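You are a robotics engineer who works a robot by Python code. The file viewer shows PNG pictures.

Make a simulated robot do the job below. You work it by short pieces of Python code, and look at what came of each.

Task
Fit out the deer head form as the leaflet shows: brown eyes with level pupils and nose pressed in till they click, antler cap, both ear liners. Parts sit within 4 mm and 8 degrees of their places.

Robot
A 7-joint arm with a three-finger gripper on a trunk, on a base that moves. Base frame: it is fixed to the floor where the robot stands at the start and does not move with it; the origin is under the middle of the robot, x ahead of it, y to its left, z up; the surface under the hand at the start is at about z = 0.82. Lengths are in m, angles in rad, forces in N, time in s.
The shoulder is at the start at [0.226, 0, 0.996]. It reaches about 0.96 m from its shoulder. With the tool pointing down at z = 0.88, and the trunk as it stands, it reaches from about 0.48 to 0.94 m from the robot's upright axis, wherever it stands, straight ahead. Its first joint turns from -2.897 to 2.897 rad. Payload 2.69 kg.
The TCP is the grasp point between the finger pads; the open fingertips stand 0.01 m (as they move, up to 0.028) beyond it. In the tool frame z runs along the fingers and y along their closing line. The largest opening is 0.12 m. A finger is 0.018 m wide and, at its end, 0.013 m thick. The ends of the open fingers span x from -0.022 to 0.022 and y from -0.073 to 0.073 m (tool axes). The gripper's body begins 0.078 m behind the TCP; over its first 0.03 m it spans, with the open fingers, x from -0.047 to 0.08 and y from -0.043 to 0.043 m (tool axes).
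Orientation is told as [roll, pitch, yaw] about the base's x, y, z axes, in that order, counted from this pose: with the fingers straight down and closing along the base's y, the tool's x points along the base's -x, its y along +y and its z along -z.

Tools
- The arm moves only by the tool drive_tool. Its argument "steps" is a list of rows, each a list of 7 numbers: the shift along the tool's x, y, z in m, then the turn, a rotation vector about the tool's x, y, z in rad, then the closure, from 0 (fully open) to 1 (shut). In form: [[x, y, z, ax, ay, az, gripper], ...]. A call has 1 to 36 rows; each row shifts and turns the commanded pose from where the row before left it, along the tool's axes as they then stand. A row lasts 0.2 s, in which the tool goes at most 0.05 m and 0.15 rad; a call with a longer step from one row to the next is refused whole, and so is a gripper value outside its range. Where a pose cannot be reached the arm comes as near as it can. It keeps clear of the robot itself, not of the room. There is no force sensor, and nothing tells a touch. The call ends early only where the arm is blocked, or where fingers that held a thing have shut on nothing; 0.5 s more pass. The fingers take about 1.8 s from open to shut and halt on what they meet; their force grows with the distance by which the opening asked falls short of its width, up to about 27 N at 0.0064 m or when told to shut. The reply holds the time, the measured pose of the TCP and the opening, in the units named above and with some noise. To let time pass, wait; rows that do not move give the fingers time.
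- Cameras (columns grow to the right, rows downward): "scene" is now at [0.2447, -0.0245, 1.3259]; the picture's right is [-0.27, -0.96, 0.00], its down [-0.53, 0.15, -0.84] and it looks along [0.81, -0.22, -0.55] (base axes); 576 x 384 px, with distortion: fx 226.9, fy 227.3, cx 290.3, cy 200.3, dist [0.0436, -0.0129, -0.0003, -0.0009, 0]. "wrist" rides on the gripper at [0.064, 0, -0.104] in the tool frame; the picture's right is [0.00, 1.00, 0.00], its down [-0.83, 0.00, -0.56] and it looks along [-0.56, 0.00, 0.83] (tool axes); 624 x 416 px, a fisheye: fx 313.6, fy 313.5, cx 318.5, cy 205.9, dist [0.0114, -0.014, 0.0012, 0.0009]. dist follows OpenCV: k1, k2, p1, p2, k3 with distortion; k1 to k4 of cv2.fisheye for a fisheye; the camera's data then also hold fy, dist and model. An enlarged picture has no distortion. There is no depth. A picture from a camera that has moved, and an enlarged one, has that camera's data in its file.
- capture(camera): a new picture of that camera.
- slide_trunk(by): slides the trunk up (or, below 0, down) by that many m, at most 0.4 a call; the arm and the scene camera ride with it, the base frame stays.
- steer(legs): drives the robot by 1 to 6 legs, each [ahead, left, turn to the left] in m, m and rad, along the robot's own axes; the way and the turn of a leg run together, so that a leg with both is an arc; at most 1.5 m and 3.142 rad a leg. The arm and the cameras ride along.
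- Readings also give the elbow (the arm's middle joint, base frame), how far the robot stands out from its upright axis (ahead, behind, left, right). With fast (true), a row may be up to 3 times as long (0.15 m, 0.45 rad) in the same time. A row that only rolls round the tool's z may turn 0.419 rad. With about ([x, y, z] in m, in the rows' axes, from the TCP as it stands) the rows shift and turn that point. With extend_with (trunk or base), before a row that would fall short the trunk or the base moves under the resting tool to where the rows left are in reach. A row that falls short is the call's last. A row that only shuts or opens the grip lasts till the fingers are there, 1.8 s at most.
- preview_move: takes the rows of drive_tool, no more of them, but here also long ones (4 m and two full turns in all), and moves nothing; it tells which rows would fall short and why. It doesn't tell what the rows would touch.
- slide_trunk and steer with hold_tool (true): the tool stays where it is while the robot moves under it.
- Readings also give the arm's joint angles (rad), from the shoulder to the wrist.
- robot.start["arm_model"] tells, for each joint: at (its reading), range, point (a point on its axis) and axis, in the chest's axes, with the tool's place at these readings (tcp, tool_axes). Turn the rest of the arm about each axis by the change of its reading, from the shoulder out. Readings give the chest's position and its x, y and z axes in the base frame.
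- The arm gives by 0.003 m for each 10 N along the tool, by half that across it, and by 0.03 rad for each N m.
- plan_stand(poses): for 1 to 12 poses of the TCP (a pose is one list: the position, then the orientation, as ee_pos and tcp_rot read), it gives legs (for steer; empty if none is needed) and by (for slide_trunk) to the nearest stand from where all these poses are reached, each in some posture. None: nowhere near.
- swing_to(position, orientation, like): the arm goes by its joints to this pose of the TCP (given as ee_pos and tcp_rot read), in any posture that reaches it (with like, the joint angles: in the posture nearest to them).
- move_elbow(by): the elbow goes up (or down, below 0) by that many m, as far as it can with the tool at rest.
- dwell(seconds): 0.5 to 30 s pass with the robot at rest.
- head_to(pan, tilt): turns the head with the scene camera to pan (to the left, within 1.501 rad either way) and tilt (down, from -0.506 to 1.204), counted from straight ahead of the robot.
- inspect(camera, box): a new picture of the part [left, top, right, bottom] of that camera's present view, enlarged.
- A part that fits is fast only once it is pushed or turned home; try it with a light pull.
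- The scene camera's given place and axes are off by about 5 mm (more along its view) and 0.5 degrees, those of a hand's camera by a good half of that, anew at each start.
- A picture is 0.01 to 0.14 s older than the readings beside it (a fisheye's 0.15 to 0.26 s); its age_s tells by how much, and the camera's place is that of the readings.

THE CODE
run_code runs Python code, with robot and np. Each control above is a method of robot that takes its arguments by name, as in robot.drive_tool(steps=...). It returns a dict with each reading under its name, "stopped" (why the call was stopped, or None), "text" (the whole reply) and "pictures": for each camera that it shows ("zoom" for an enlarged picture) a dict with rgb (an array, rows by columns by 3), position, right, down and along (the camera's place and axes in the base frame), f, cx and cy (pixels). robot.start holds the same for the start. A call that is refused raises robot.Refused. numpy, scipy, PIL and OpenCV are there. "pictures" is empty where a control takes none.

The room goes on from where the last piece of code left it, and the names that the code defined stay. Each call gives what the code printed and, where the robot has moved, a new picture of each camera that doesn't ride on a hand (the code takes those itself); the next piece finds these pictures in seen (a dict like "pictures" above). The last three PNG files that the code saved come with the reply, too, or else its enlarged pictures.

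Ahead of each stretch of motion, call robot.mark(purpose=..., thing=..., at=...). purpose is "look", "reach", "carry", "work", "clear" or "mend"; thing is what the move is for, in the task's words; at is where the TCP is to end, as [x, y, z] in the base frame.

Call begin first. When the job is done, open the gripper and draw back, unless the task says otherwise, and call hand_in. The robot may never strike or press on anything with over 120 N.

Request:
begin()

```text
The code runs in /workdir/runs/start0.
time: 0.0
ee_pos: [0.4838, -0.3446, 0.9988]
tcp_rot: [0.0, -0.002, 0.0]
grip_width: 0.1197
joint angles: [-0.042, 1.838, 1.133, 1.84, 1.176, 1.901, 1.216]
elbow: [0.5724, -0.0167, 1.1054]
trunk travel left (down, up): [-0.573, 0.04]
robot x, y, heading: [-0.0005, 0.0014, 0.0]
stands out: [0.64, 0.306, 0.306, 0.426]
chest position: [0.1258, -0.0002, 0.9966]
chest axes: [[1.0, 0.0, 0.0], [0.0, 1.0, 0.0], [0.0, 0.0, 1.0]]
head pan, tilt: [-0.269, 0.578]
at 0 s; pictures: scene
```

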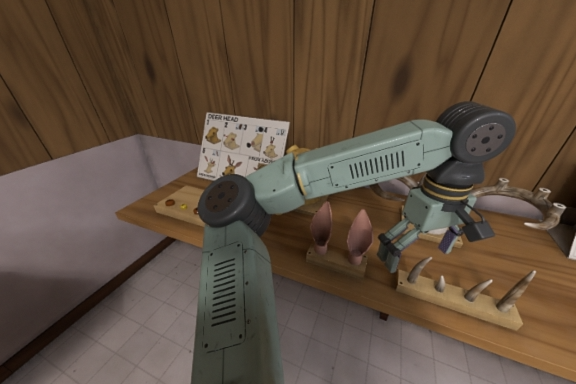

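```python
print(robot.start.keys())
print(robot.start['arm_model'])
from PIL import Image
r=robot.inspect(camera='scene',box=[190,105,300,185])
Image.fromarray(r['pictures']['zoom']['rgb']).save('a.png')
r=robot.capture(camera='wrist')
print({k:v for k,v in r['pictures']['wrist'].items() if k!='rgb'})
Image.fromarray(r['pictures']['wrist']['rgb']).save('b.png')
r=robot.capture(camera='scene')
print({k:v for k,v in r['pictures']['scene'].items() if k!='rgb'})
Image.fromarray(r['pictures']['scene']['rgb']).resize((1728,1152),Image.LANCZOS).save('c.png')
```

```text
dict_keys(['stopped', 'text', 'time', 'ee_pos', 'tcp_rot', 'grip_width', 'joint angles', 'elbow', 'trunk travel left (down, up)', 'robot x, y, heading', 'stands out', 'chest position', 'chest axes', 'head pan, tilt', 'pictures', 'arm_model'])
{'at': [-0.04136, 1.83766, 1.13254, 1.83993, 1.17688, 1.90101, 1.21684], 'range': [[-2.86234, 2.86234], [-1.15192, 2.16421], [-2.56563, 2.56563], [0.03491, 2.56563], [-2.86234, 2.86234], [-2.00713, 2.00713], [-3.00197, 3.00197]], 'point': [[0.1, 0.0, 0.1], [0.1, 0.0, 0.0], [0.2041, 0.0043, 0.0285], [0.4443, -0.0178, 0.1094], [0.4386, -0.1271, 0.1596], [0.3583, -0.3443, 0.239], [0.3583, -0.3443, 0.169]], 'axis': [[0.0, 0.0, -1.0], [0.0413, -0.9991, 0.0], [0.9638, 0.0398, 0.2638], [0.2562, -0.4141, -0.8734], [-0.328, -0.8872, 0.3244], [0.938, -0.3467, 0.0], [0.0, -0.0002, -1.0]], 'slides': [False, False, False, False, False, False, False], 'tcp': [0.3583, -0.3444, 0.0036], 'tool_axes': [[-1.0, 0.0002, 0.0], [0.0002, 1.0, -0.0002], [0.0, -0.0002, -1.0]]}
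{'position': array([ 0.4211, -0.3451,  1.1025]), 'right': array([-4.7e-03,  1.0e+00,  4.0e-04]), 'down': array([0.8312, 0.0037, 0.5559]), 'along': array([ 0.5559,  0.0029, -0.8313]), 'f': 313.6, 'cx': 318.5, 'cy': 205.9, 'fy': 313.5, 'dist': array([ 0.0114, -0.014 ,  0.0012,  0.0009]), 'model': 'fisheye', 'age_s': 0.233}
{'position': array([ 0.2447, -0.0245,  1.3259]), 'right': array([-0.2663, -0.9639,  0.    ]), 'down': array([-0.5259,  0.1453, -0.838 ]), 'along': array([ 0.8078, -0.2232, -0.5456]), 'f': 226.9, 'cx': 290.3, 'cy': 200.3, 'fy': 227.3, 'dist': array([ 0.0436, -0.0129, -0.0003, -0.0009,  0.    ]), 'model': 'radial', 'age_s': 0.125}
at 0 s; pictures: a.png, b.png, c.png
```

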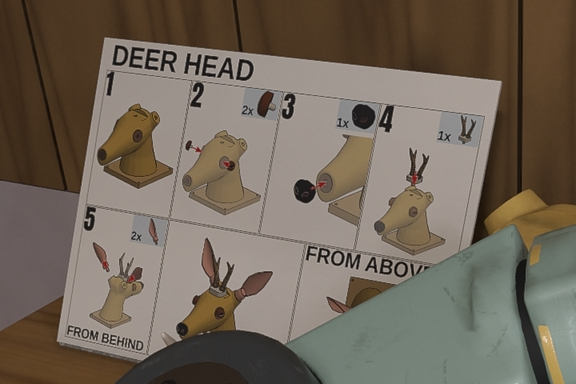

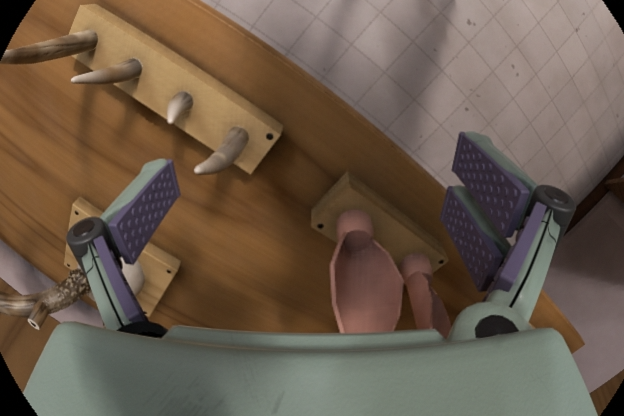

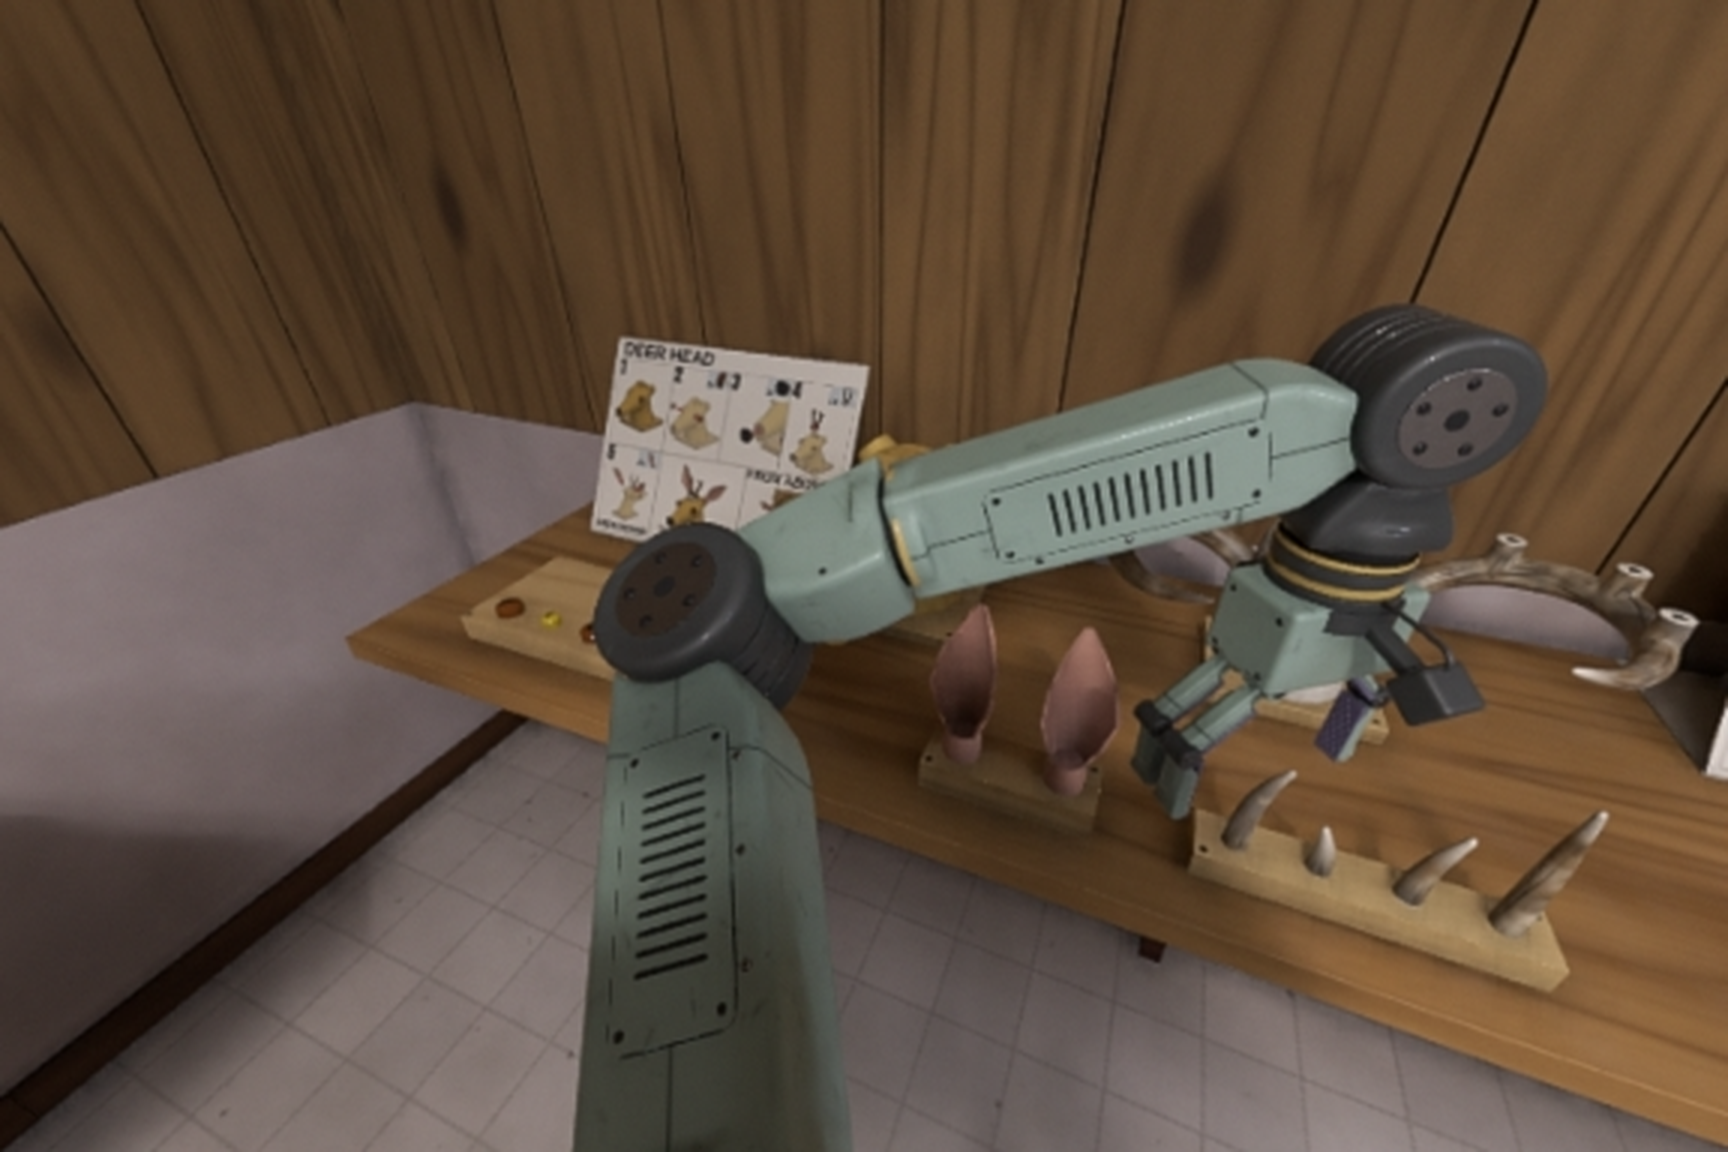

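```python
import cv2
from scipy.spatial.transform import Rotation as Rot
np.set_printoptions(precision=4,suppress=True,linewidth=150)
def ray(p,u,v):
    fx=p['f'];fy=p.get('fy',fx)
    K=np.array([[fx,0,p['cx']],[0,fy,p['cy']],[0,0,1.]])
    pt=np.array([[[u,v]]],float)
    m=p.get('model')
    if m=='fisheye': x,y=cv2.fisheye.undistortPoints(pt,K,np.array(p['dist']))[0,0]
    elif m=='radial': x,y=cv2.undistortPoints(pt,K,np.array(p['dist']))[0,0]
    else: x,y=(u-p['cx'])/fx,(v-p['cy'])/fy
    d=np.array(p['right'])*x+np.array(p['down'])*y+np.array(p['along'])
    return np.array(p['position']),d/np.linalg.norm(d)
def proj(p,X):
    X=np.atleast_2d(X).astype(float)
    fx=p['f'];fy=p.get('fy',fx)
    K=np.array([[fx,0,p['cx']],[0,fy,p['cy']],[0,0,1.]])
    Rm=np.array([p['right'],p['down'],p['along']])
    c=(X-np.array(p['position']))@np.linalg.inv(Rm)
    m=p.get('model')
    if m=='fisheye': o=cv2.fisheye.projectPoints(c[None],np.zeros(3),np.zeros(3),K,np.array(p['dist']))[0][0]
    elif m=='radial': o=cv2.projectPoints(c,np.zeros(3),np.zeros(3),K,np.array(p['dist']))[0][:,0]
    else: o=np.c_[c[:,0]/c[:,2]*fx+p['cx'],c[:,1]/c[:,2]*fy+p['cy']]
    return o
def onz(p,u,v,z):
    o,d=ray(p,u,v); return o+d*(z-o[2])/d[2]
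def tri(obs):
    A=np.zeros((3,3));b=np.zeros(3);rs=[]
    for p,u,v in obs:
        o,d=ray(p,u,v);M=np.eye(3)-np.outer(d,d);A+=M;b+=M@o;rs.append((o,M))
    X=np.linalg.solve(A,b)
    return X,np.array([np.linalg.norm(M@(X-o)) for o,M in rs])
def save(p,name,s=1):
    im=Image.fromarray(p['rgb'])
    if s!=1: im=im.resize((int(im.width*s),int(im.height*s)),Image.LANCZOS)
    im.save(name)
def zoom(cam,box,name=None,s=1):
    p=robot.inspect(camera=cam,box=[int(x) for x in box])['pictures']['zoom']
    if name: save(p,name,s)
    return p
def cap(cam,name=None,s=1):
    p=robot.capture(camera=cam)['pictures'][cam]
    if name: save(p,name,s)
    return p
S0=cap('scene');W0=cap('wrist')
for uv in [(117,213),(200,241),(400,312),(575,372),(196,169),(340,187),(520,216)]:
    print(uv,onz(S0,*uv,0.82))
z1=zoom('scene',[196,110,256,150],'a.png',2)
z2=zoom('scene',[236,112,296,152],'b.png',2)
z3=zoom('scene',[192,142,252,182],'c.png',2)
print({k:v for k,v in z1.items() if k!='rgb'})
```

```text
(117, 213) [1.081  0.4072 0.82  ]
(200, 241) [0.8416 0.1087 0.82  ]
(400, 312) [ 0.4716 -0.35    0.82  ]
(575, 372) [ 0.2879 -0.5874  0.82  ]
(196, 169) [1.4053 0.1562 0.82  ]
(340, 187) [ 1.0395 -0.4752  0.82  ]
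(520, 216) [ 0.6732 -1.0017  0.82  ]
{'position': array([ 0.2447, -0.0245,  1.3259]), 'right': array([-0.2663, -0.9639,  0.    ]), 'down': array([-0.5259,  0.1453, -0.838 ]), 'along': array([ 0.8078, -0.2232, -0.5456]), 'f': 2193.2, 'cx': 903.4, 'cy': 864.3, 'age_s': 0.125}
at 0 s; pictures: a.png, b.png, c.png
```

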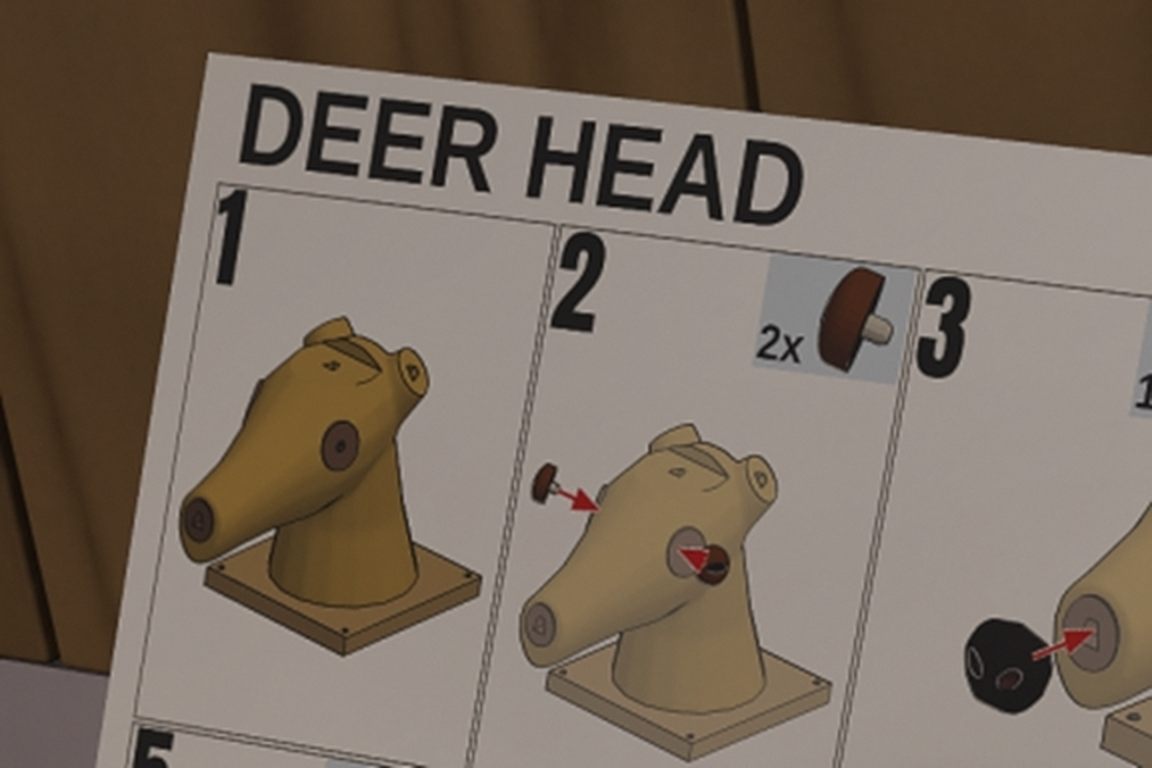

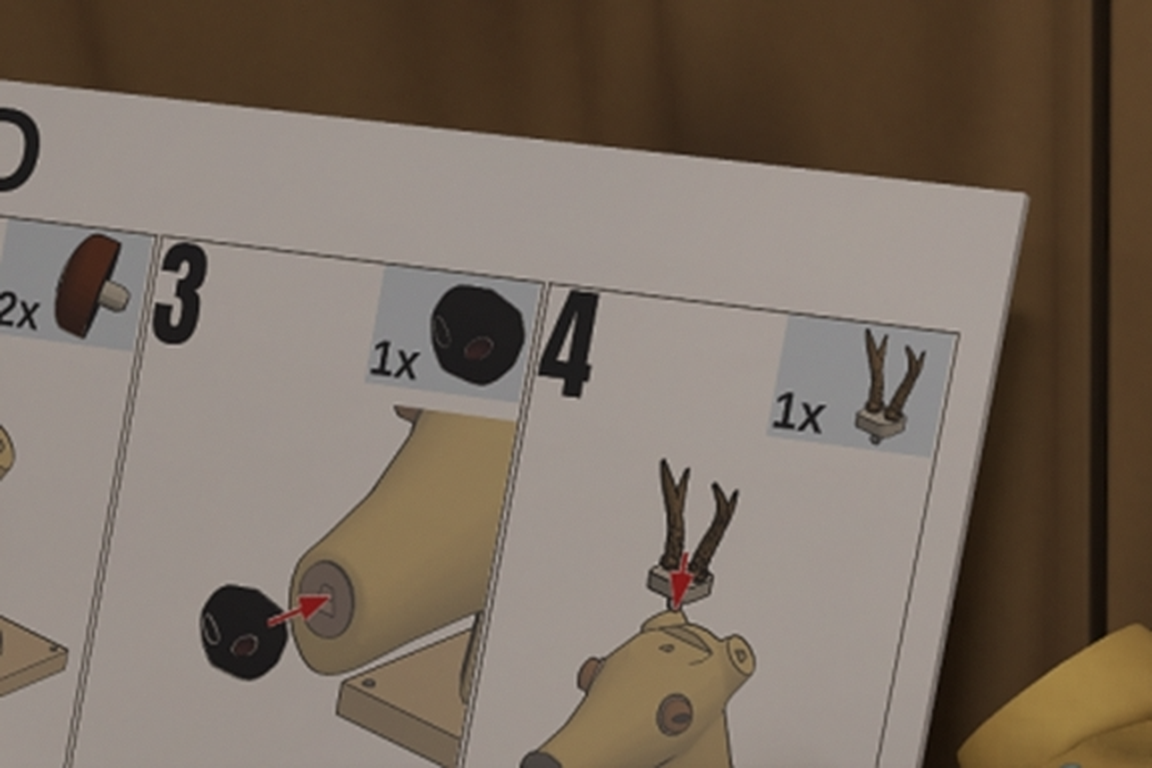

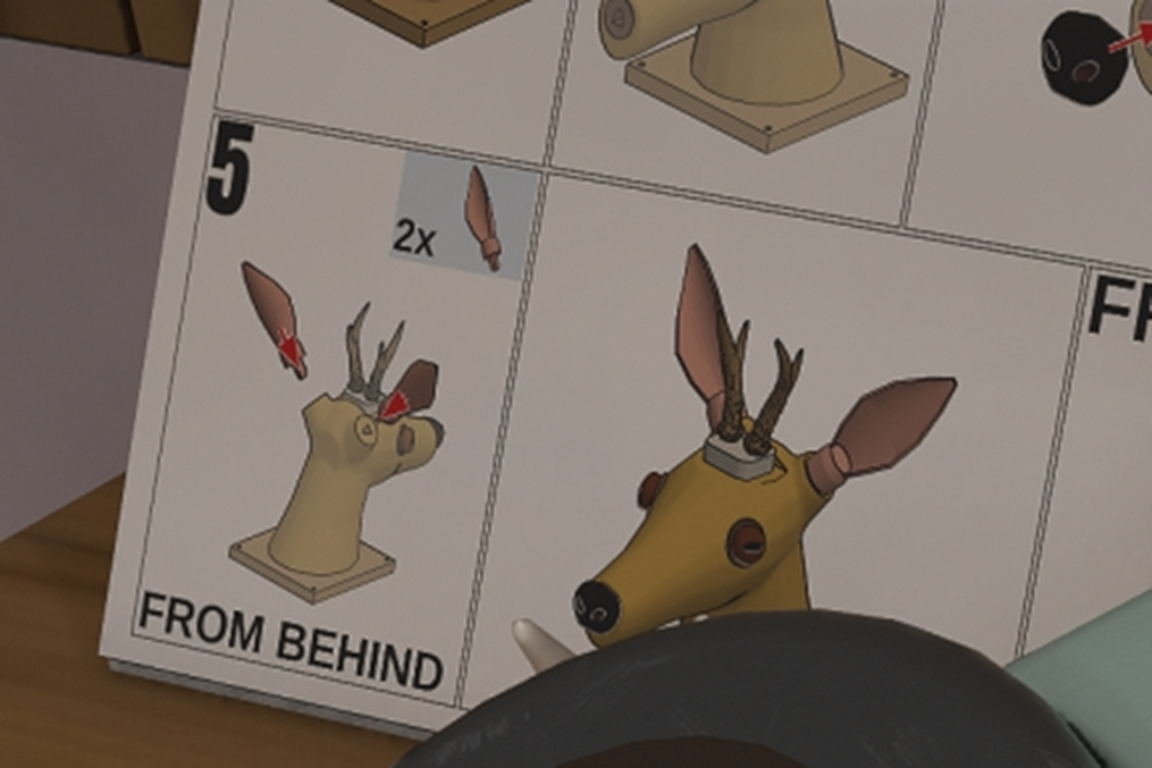

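```python
z1=zoom('scene',[140,170,230,230],'a.png',2)
z2=zoom('scene',[280,185,400,285],'b.png',2)
z3=zoom('scene',[270,130,390,230],'c.png',2)
```

```text
at 0 s; pictures: a.png, b.png, c.png
```

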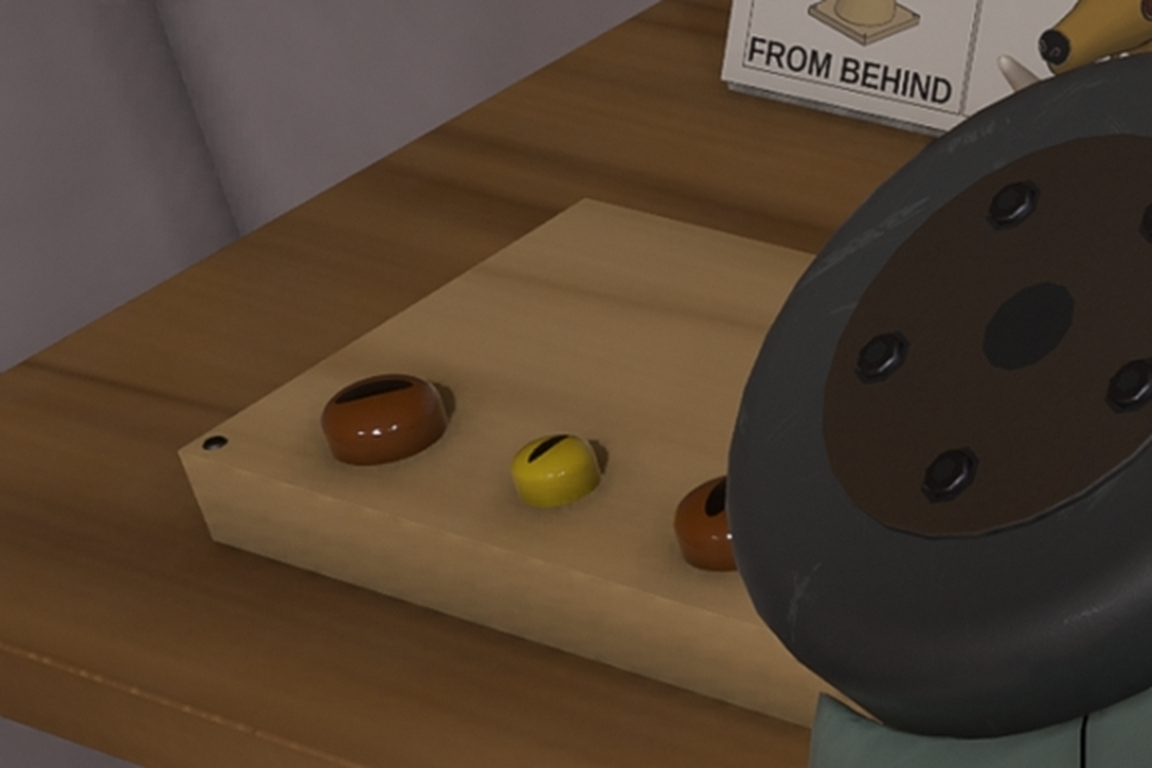

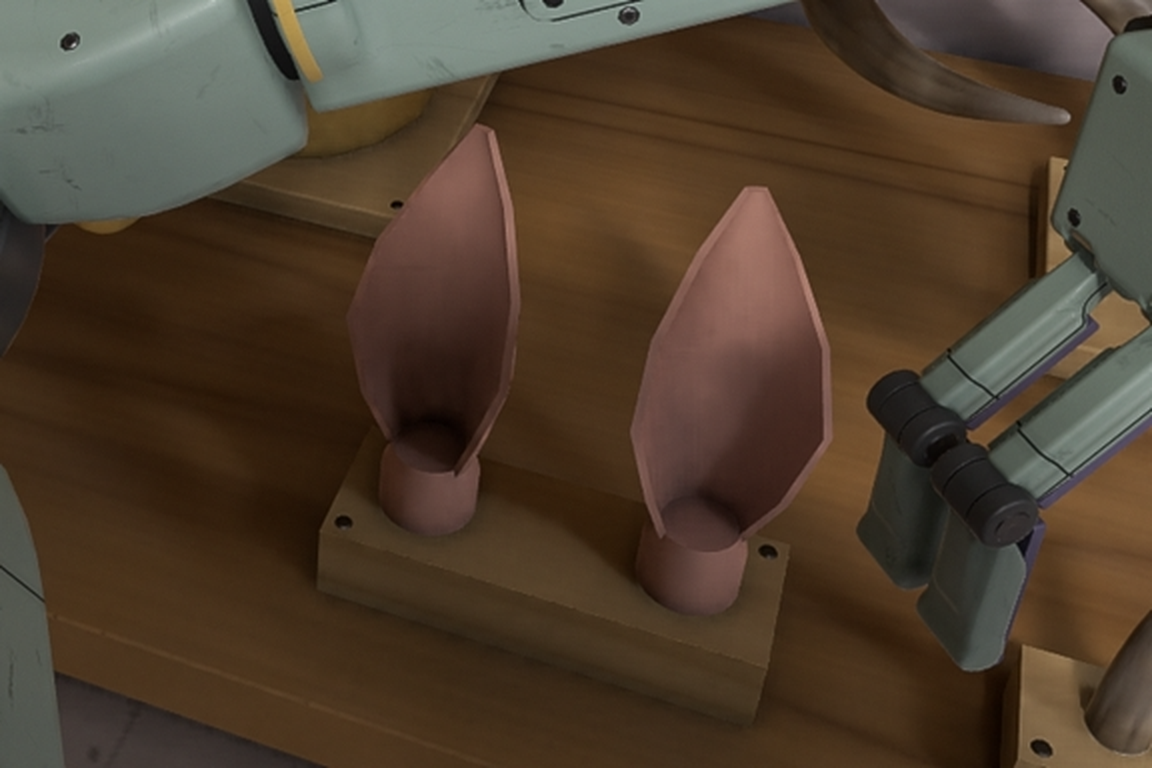

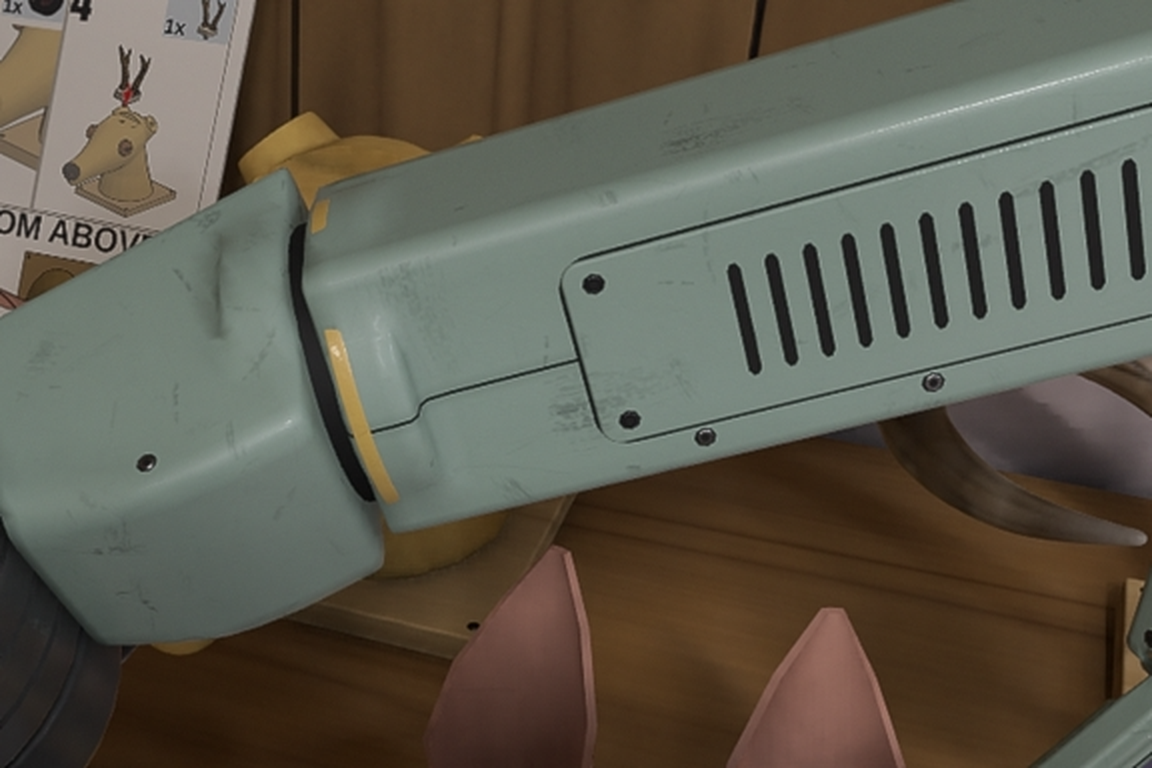

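```python
U=np.array([0.623,0.782,0]);U/=np.linalg.norm(U);N=np.array([U[1],-U[0],0]);Z=np.array([0,0,1.])
HEAD=np.arctan2(N[1],N[0])
def T(n,u,z): return n*N+u*U+z*Z
def toT(X): X=np.asarray(X); return np.stack([X@N,X@U,X@Z],-1)
def state(): return robot.capture(camera='scene')
def leg_to(x,y,h,r=None):
    r=r or state(); x0,y0,h0=r['robot x, y, heading']
    w=h-h0; c,s=np.cos(h0),np.sin(h0)
    d=np.array([[c,s],[-s,c]])@np.array([x-x0,y-y0])
    V=np.eye(2) if abs(w)<1e-6 else np.array([[np.sin(w)/w,-(1-np.cos(w))/w],[(1-np.cos(w))/w,np.sin(w)/w]])
    v=np.linalg.solve(V,d); return [float(v[0]),float(v[1]),float(w)]
g=T(0.0,0.17,0)
L=leg_to(g[0],g[1],HEAD);print(L)
robot.mark(purpose='look',thing='deer head form and parts',at=list(T(0.484,0.17-0.345,0.999)))
r=robot.steer(legs=[L]);print(r['text'])
r=robot.head_to(pan=0.45,tilt=0.58);print(r['text'])
S1=cap('scene','a.png',3)
```

```text
Traceback (most recent call last):
  File "code4", line 14, in <module>
    L=leg_to(g[0],g[1],HEAD);print(L)
  File "code4", line 8, in leg_to
    r=r or state(); x0,y0,h0=r['robot x, y, heading']
                             ~^^^^^^^^^^^^^^^^^^^^^^^
KeyError: 'robot x, y, heading'
at 0 s; pictures: none, as the robot has not moved
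```

```python
r=robot.capture(camera='scene');print(r.keys(),r['text'])
LAST=robot.start
L=leg_to(g[0],g[1],HEAD,LAST);print(L)
robot.mark(purpose='look',thing='deer head form and parts',at=[float(x) for x in T(0.484,0.17-0.345,0.999)])
r=robot.steer(legs=[L]);print(r['text'])
LAST=r=robot.head_to(pan=0.45,tilt=0.58);print(r['text'])
S1=cap('scene','a.png',3)
```

```text
dict_keys(['stopped', 'text', 'taken', 'pictures']) taken
[0.0581322756793349, 0.1623615239837462, -0.672710329581881]
time: 2.4
ee_pos: [0.2696, -0.442, 0.9989]
tcp_rot: [0.0, 0.001, -0.674]
grip_width: 0.1197
joint angles: [-0.042, 1.838, 1.133, 1.84, 1.176, 1.901, 1.216]
elbow: [0.5404, -0.2351, 1.1079]
trunk travel left (down, up): [-0.573, 0.04]
robot x, y, heading: [0.1063, 0.1288, -0.675]
stands out: [0.64, 0.306, 0.306, 0.426]
chest position: [0.204, 0.0531, 0.9948]
chest axes: [[0.7816, -0.6238, 0.0002], [0.6238, 0.7816, 0.0002], [-0.0003, 0.0, 1.0]]
head pan, tilt: [-0.269, 0.578]
time: 3.8
ee_pos: [0.2698, -0.4418, 0.9988]
tcp_rot: [0.0, 0.001, -0.674]
grip_width: 0.1197
joint angles: [-0.042, 1.838, 1.133, 1.84, 1.176, 1.901, 1.216]
elbow: [0.5413, -0.2414, 1.1047]
trunk travel left (down, up): [-0.573, 0.04]
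robot x, y, heading: [0.1066, 0.129, -0.675]
stands out: [0.64, 0.306, 0.306, 0.426]
chest position: [0.2044, 0.0533, 0.9948]
chest axes: [[0.7814, -0.6241, 0.0], [0.6241, 0.7814, 0.0], [0.0, 0.0, 1.0]]
head pan, tilt: [0.449, 0.578]
at 4 s; pictures: scene, a.png
```

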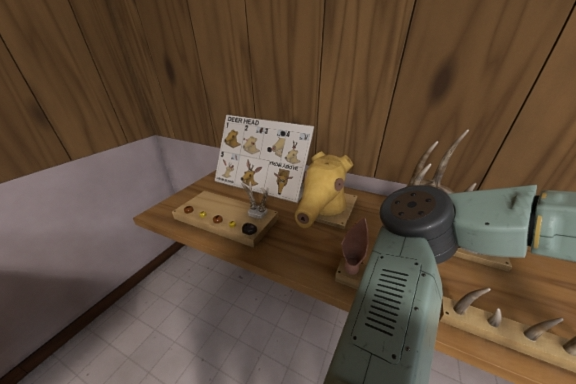

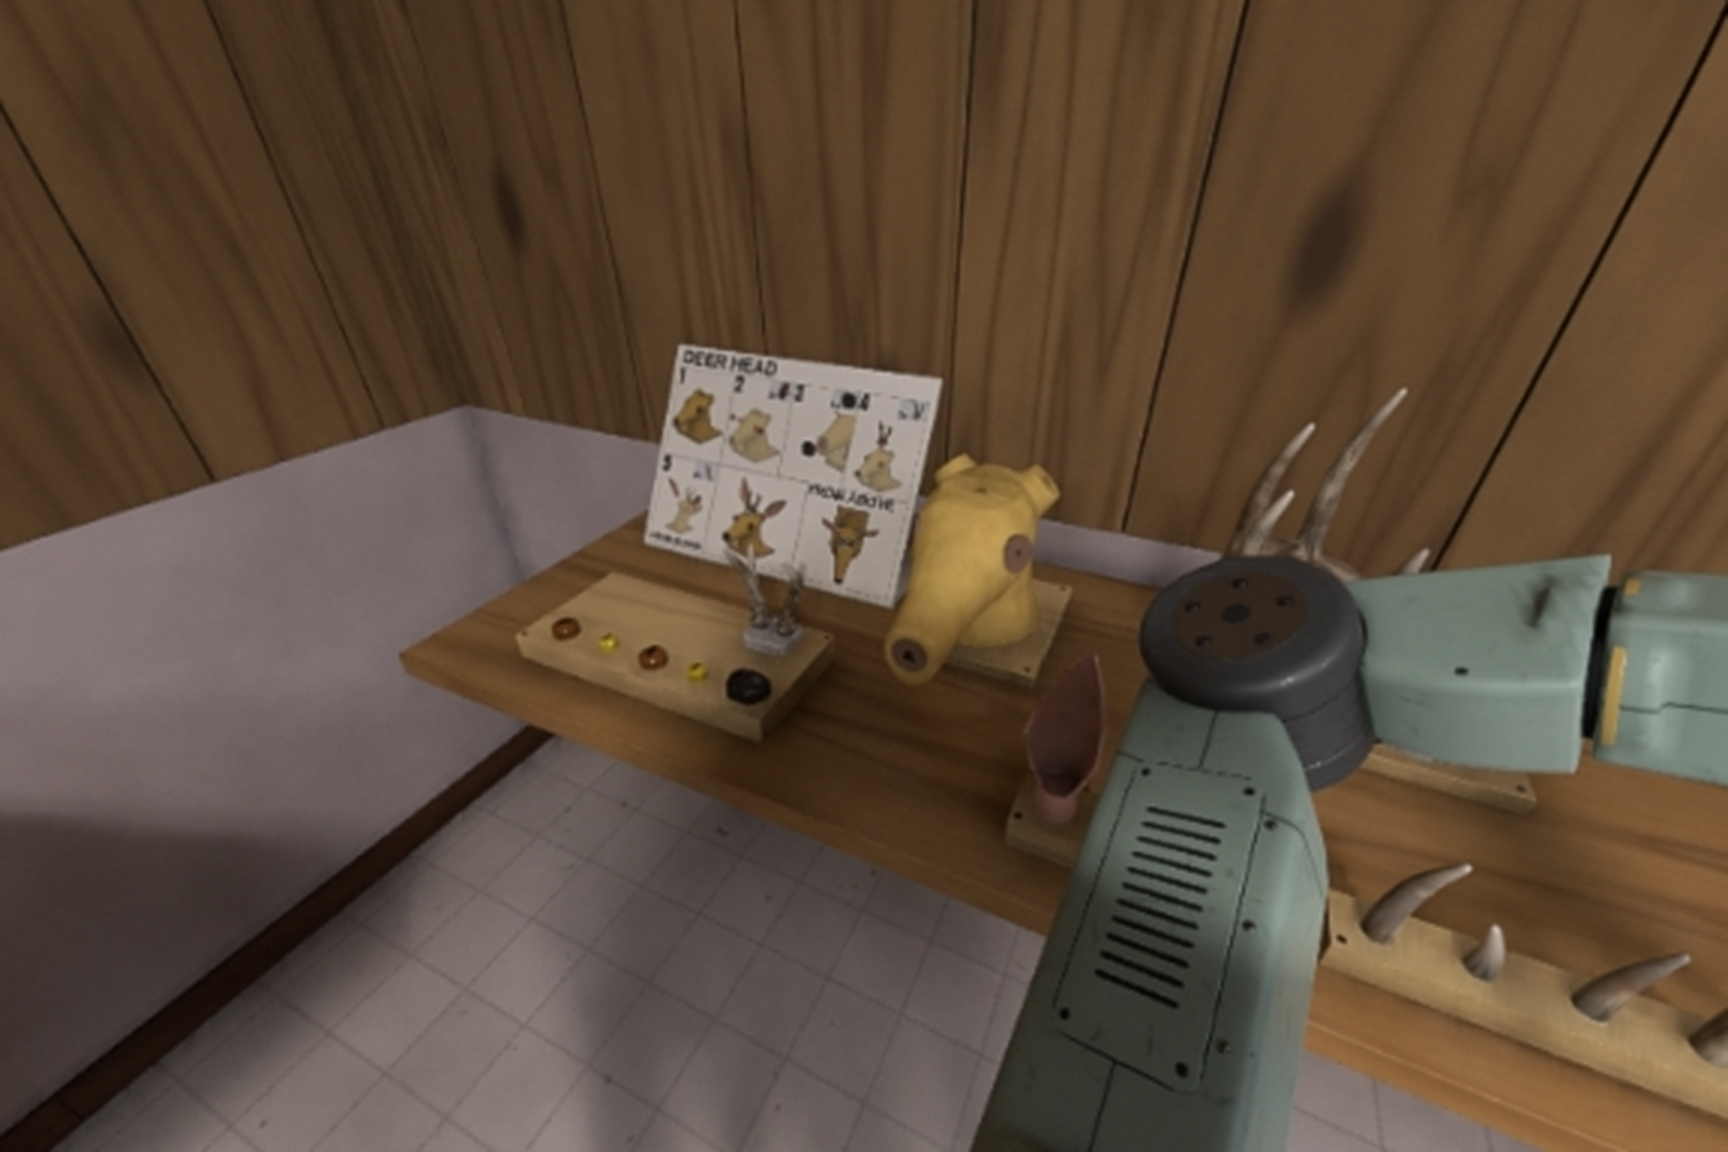

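```python
A_leaf=zoom('scene',[232,152,312,205],'a.png',2)
A_head=zoom('scene',[268,143,388,233],'b.png',2)
A_tray=zoom('scene',[168,175,282,251],'c.png',2)
```

```text
at 4 s; pictures: a.png, b.png, c.png
```

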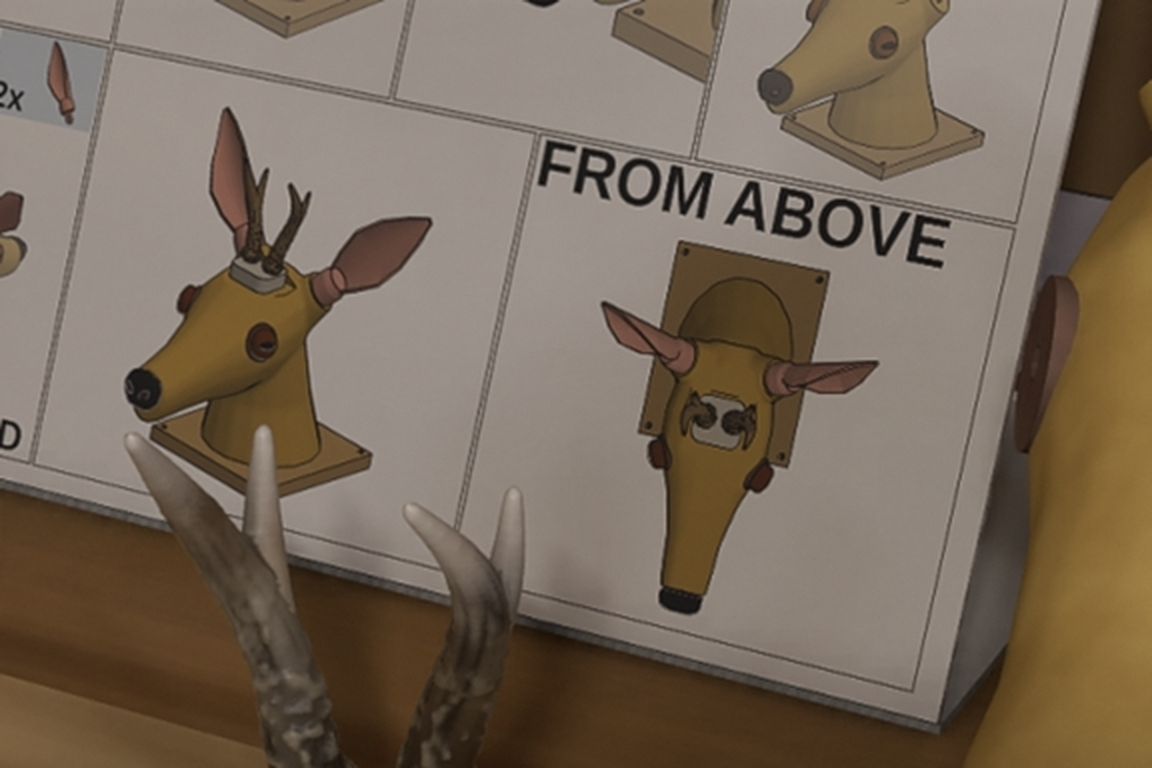

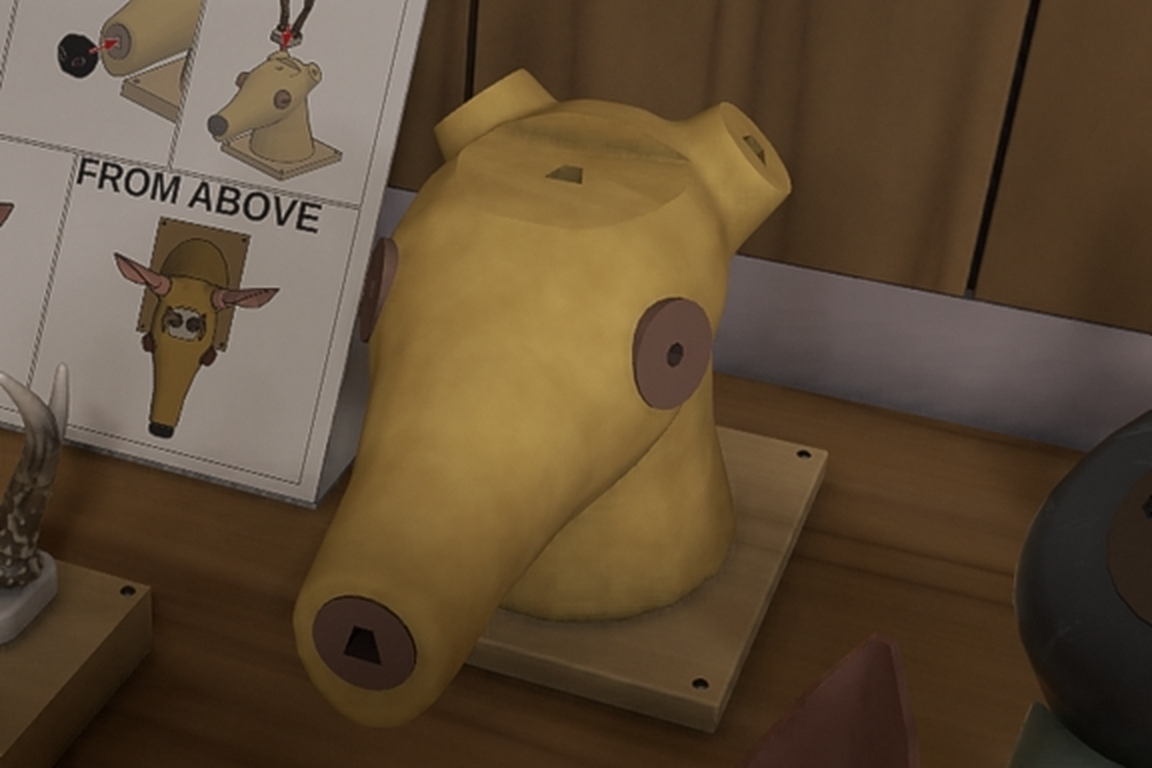

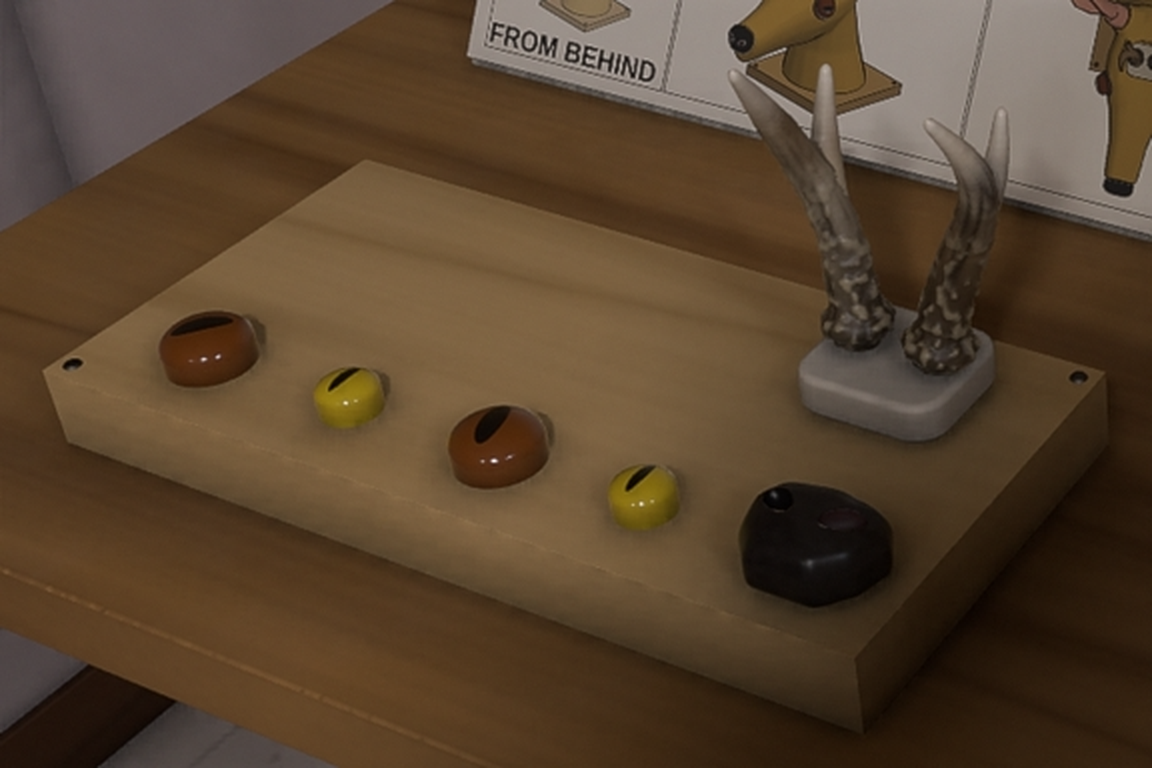

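```python
A_top=zoom('scene',[295,148,367,196],'a.png',2)
A_nose=zoom('scene',[285,190,360,240],'b.png',2)
A_np=zoom('scene',[210,180,300,240],'c.png',2)
```

```text
at 4 s; pictures: a.png, b.png, c.png
```

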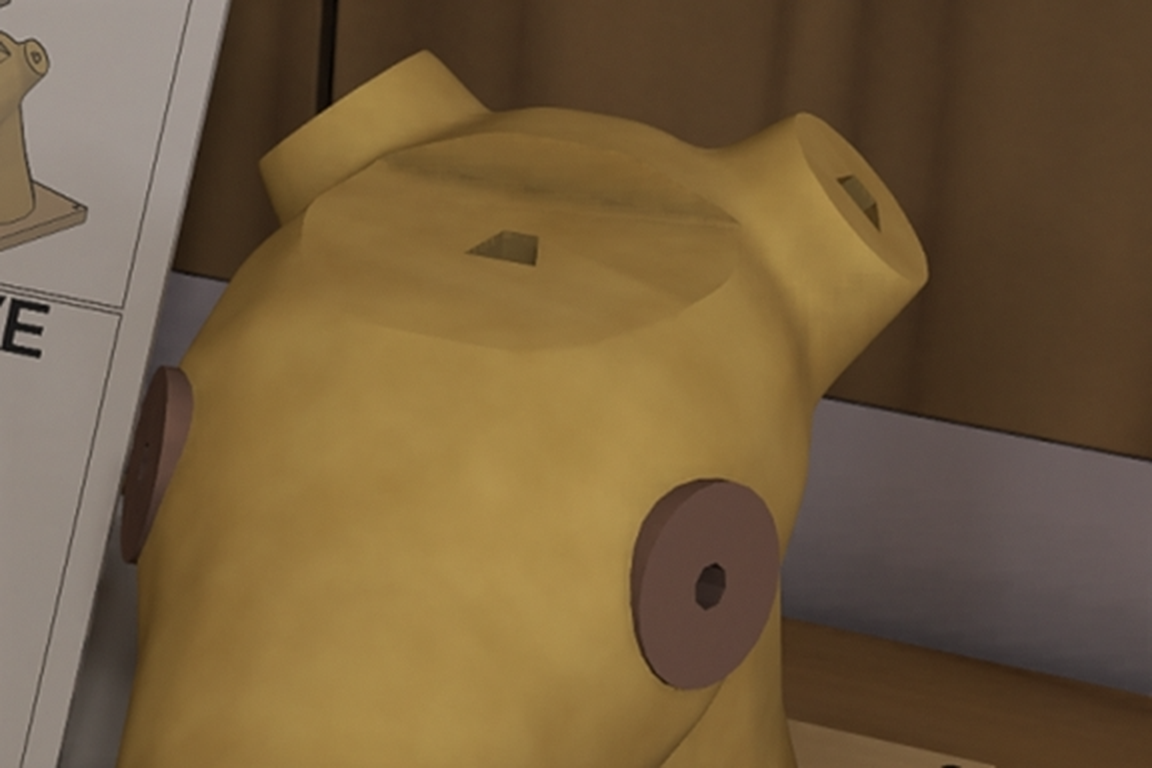

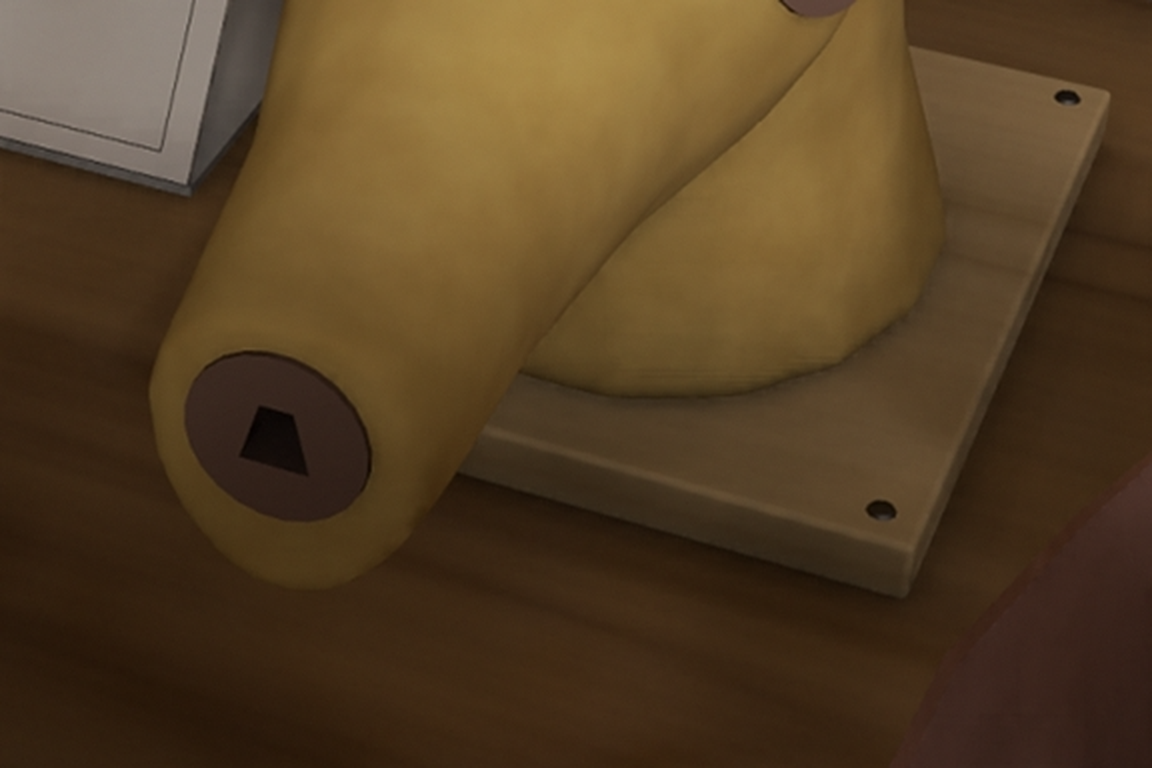

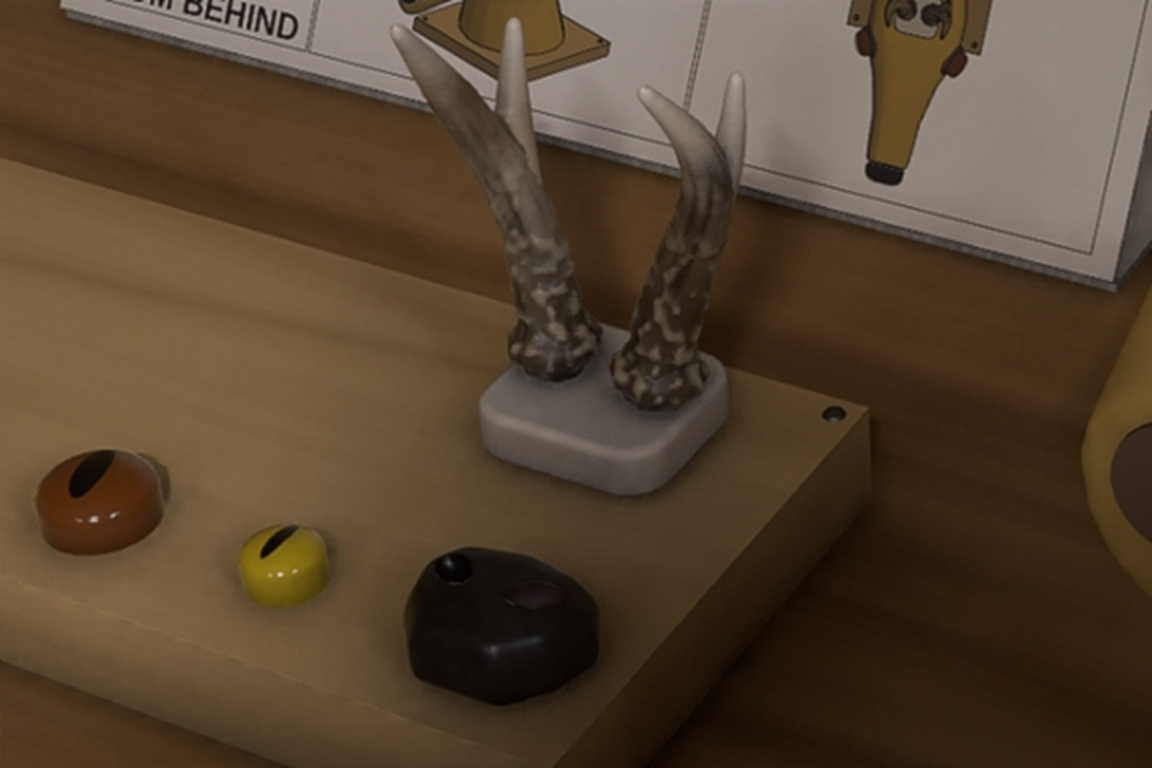

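```python
def D(x,y,s=2): return ((x+0.5)/s-0.5,(y+0.5)/s-0.5)
print('cam',toT(A_head['position']))
def vert(p,b,t,z0=0.82):
    B=onz(p,*D(*b),z0);o,d=ray(p,*D(*t))
    s=((B-o)[:2]@d[:2])/(d[:2]@d[:2]);return toT(B),toT(o+s*d)
print('tray FR',vert(A_tray,(862,733),(858,657)))
print('tray FL',vert(A_tray,(68,442),(44,370)))
print('tray BR',vert(A_tray,(1109,441),(1106,371)))
print('base FR',vert(A_nose,(905,598),(912,548)))
for nm,uv in dict(FL=(44,370),FR=(858,657),BR=(1106,371),BL=(367,159),e1=(211,357),y1=(350,405),e2=(499,456),y2=(644,504),nose=(817,560),capFR=(925,440)).items():
    print(nm,toT(onz(A_tray,*D(*uv),0.85)))
for nm,uv in dict(FR=(912,548),BR=(1110,92),F=(485,428),B=(912,47),s1=(881,510),s2=(1067,98)).items():
    print(nm,toT(onz(A_nose,*D(*uv),0.835)))
for nm,uv in dict(l=(470,62)).items(): print('leaf',toT(onz(A_tray,*D(*uv),0.82)),toT(onz(A_nose,*D(188,194),0.82)))
for uv in [(133.5,219),(250,272),(345,308)]: print('edge',toT(onz(S1,*uv,0.82)))
for nm,p,uv in [('nose',A_nose,(275,438)),('eyeL',A_top,(710,586)),('eyeR',A_top,(143,464)),('top',A_top,(510,248)),('earL',A_top,(861,200))]:
    o,d=ray(p,*D(*uv));o=toT(o);d=toT(d)
    print(nm,[o+d*(u-o[1])/d[1] for u in (0.38,0.42,0.46)])
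```

```text
cam [0.2407 0.208  1.3258]
tray FR (array([0.6509, 0.53  , 0.82  ]), array([0.6518, 0.5288, 0.851 ]))
tray FL (array([0.6498, 0.8667, 0.82  ]), array([0.6501, 0.8665, 0.8517]))
tray BR (array([0.812 , 0.5307, 0.82  ]), array([0.8119, 0.5309, 0.851 ]))
base FR (array([0.8582, 0.302 , 0.82  ]), array([0.8582, 0.3023, 0.8342]))
FL [0.6516 0.8689 0.85  ]
FR [0.6527 0.5294 0.85  ]
BR [0.8131 0.5315 0.85  ]
BL [0.8122 0.8706 0.85  ]
e1 [0.6829 0.8219 0.85  ]
y1 [0.6826 0.7569 0.85  ]
e2 [0.6825 0.6915 0.85  ]
y2 [0.6831 0.6321 0.85  ]
nose [0.6843 0.5656 0.85  ]
capFR [0.7517 0.5678 0.85  ]
FR [0.8572 0.3021 0.835 ]
BR [1.0665 0.3028 0.835 ]
F [0.8573 0.4016 0.835 ]
B [1.0665 0.3559 0.835 ]
s1 [0.8673 0.3117 0.835 ]
s2 [1.0586 0.3124 0.835 ]
leaf [0.9361 0.9325 0.82  ] [0.9369 0.512  0.82  ]
edge [0.588  0.9948 0.82  ]
edge [0.5685 0.488  0.82  ]
edge [0.5788 0.2278 0.82  ]
nose [array([0.6729, 0.38  , 0.9676]), array([0.7735, 0.42  , 0.8843]), array([0.874, 0.46 , 0.801])]
eyeL [array([1.0606, 0.38  , 0.8718]), array([1.2513, 0.42  , 0.7662]), array([1.442 , 0.46  , 0.6606])]
eyeR [array([0.6696, 0.38  , 1.0882]), array([0.7694, 0.42  , 1.0329]), array([0.8692, 0.46  , 0.9777])]
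top [array([0.8469, 0.38  , 1.0504]), array([0.9879, 0.42  , 0.9863]), array([1.1289, 0.46  , 0.9223])]
earL [array([1.1888, 0.38  , 0.9278]), array([1.4093, 0.42  , 0.8353]), array([1.6298, 0.46  , 0.7427])]
at 4 s; pictures: none, as the robot has not moved
```

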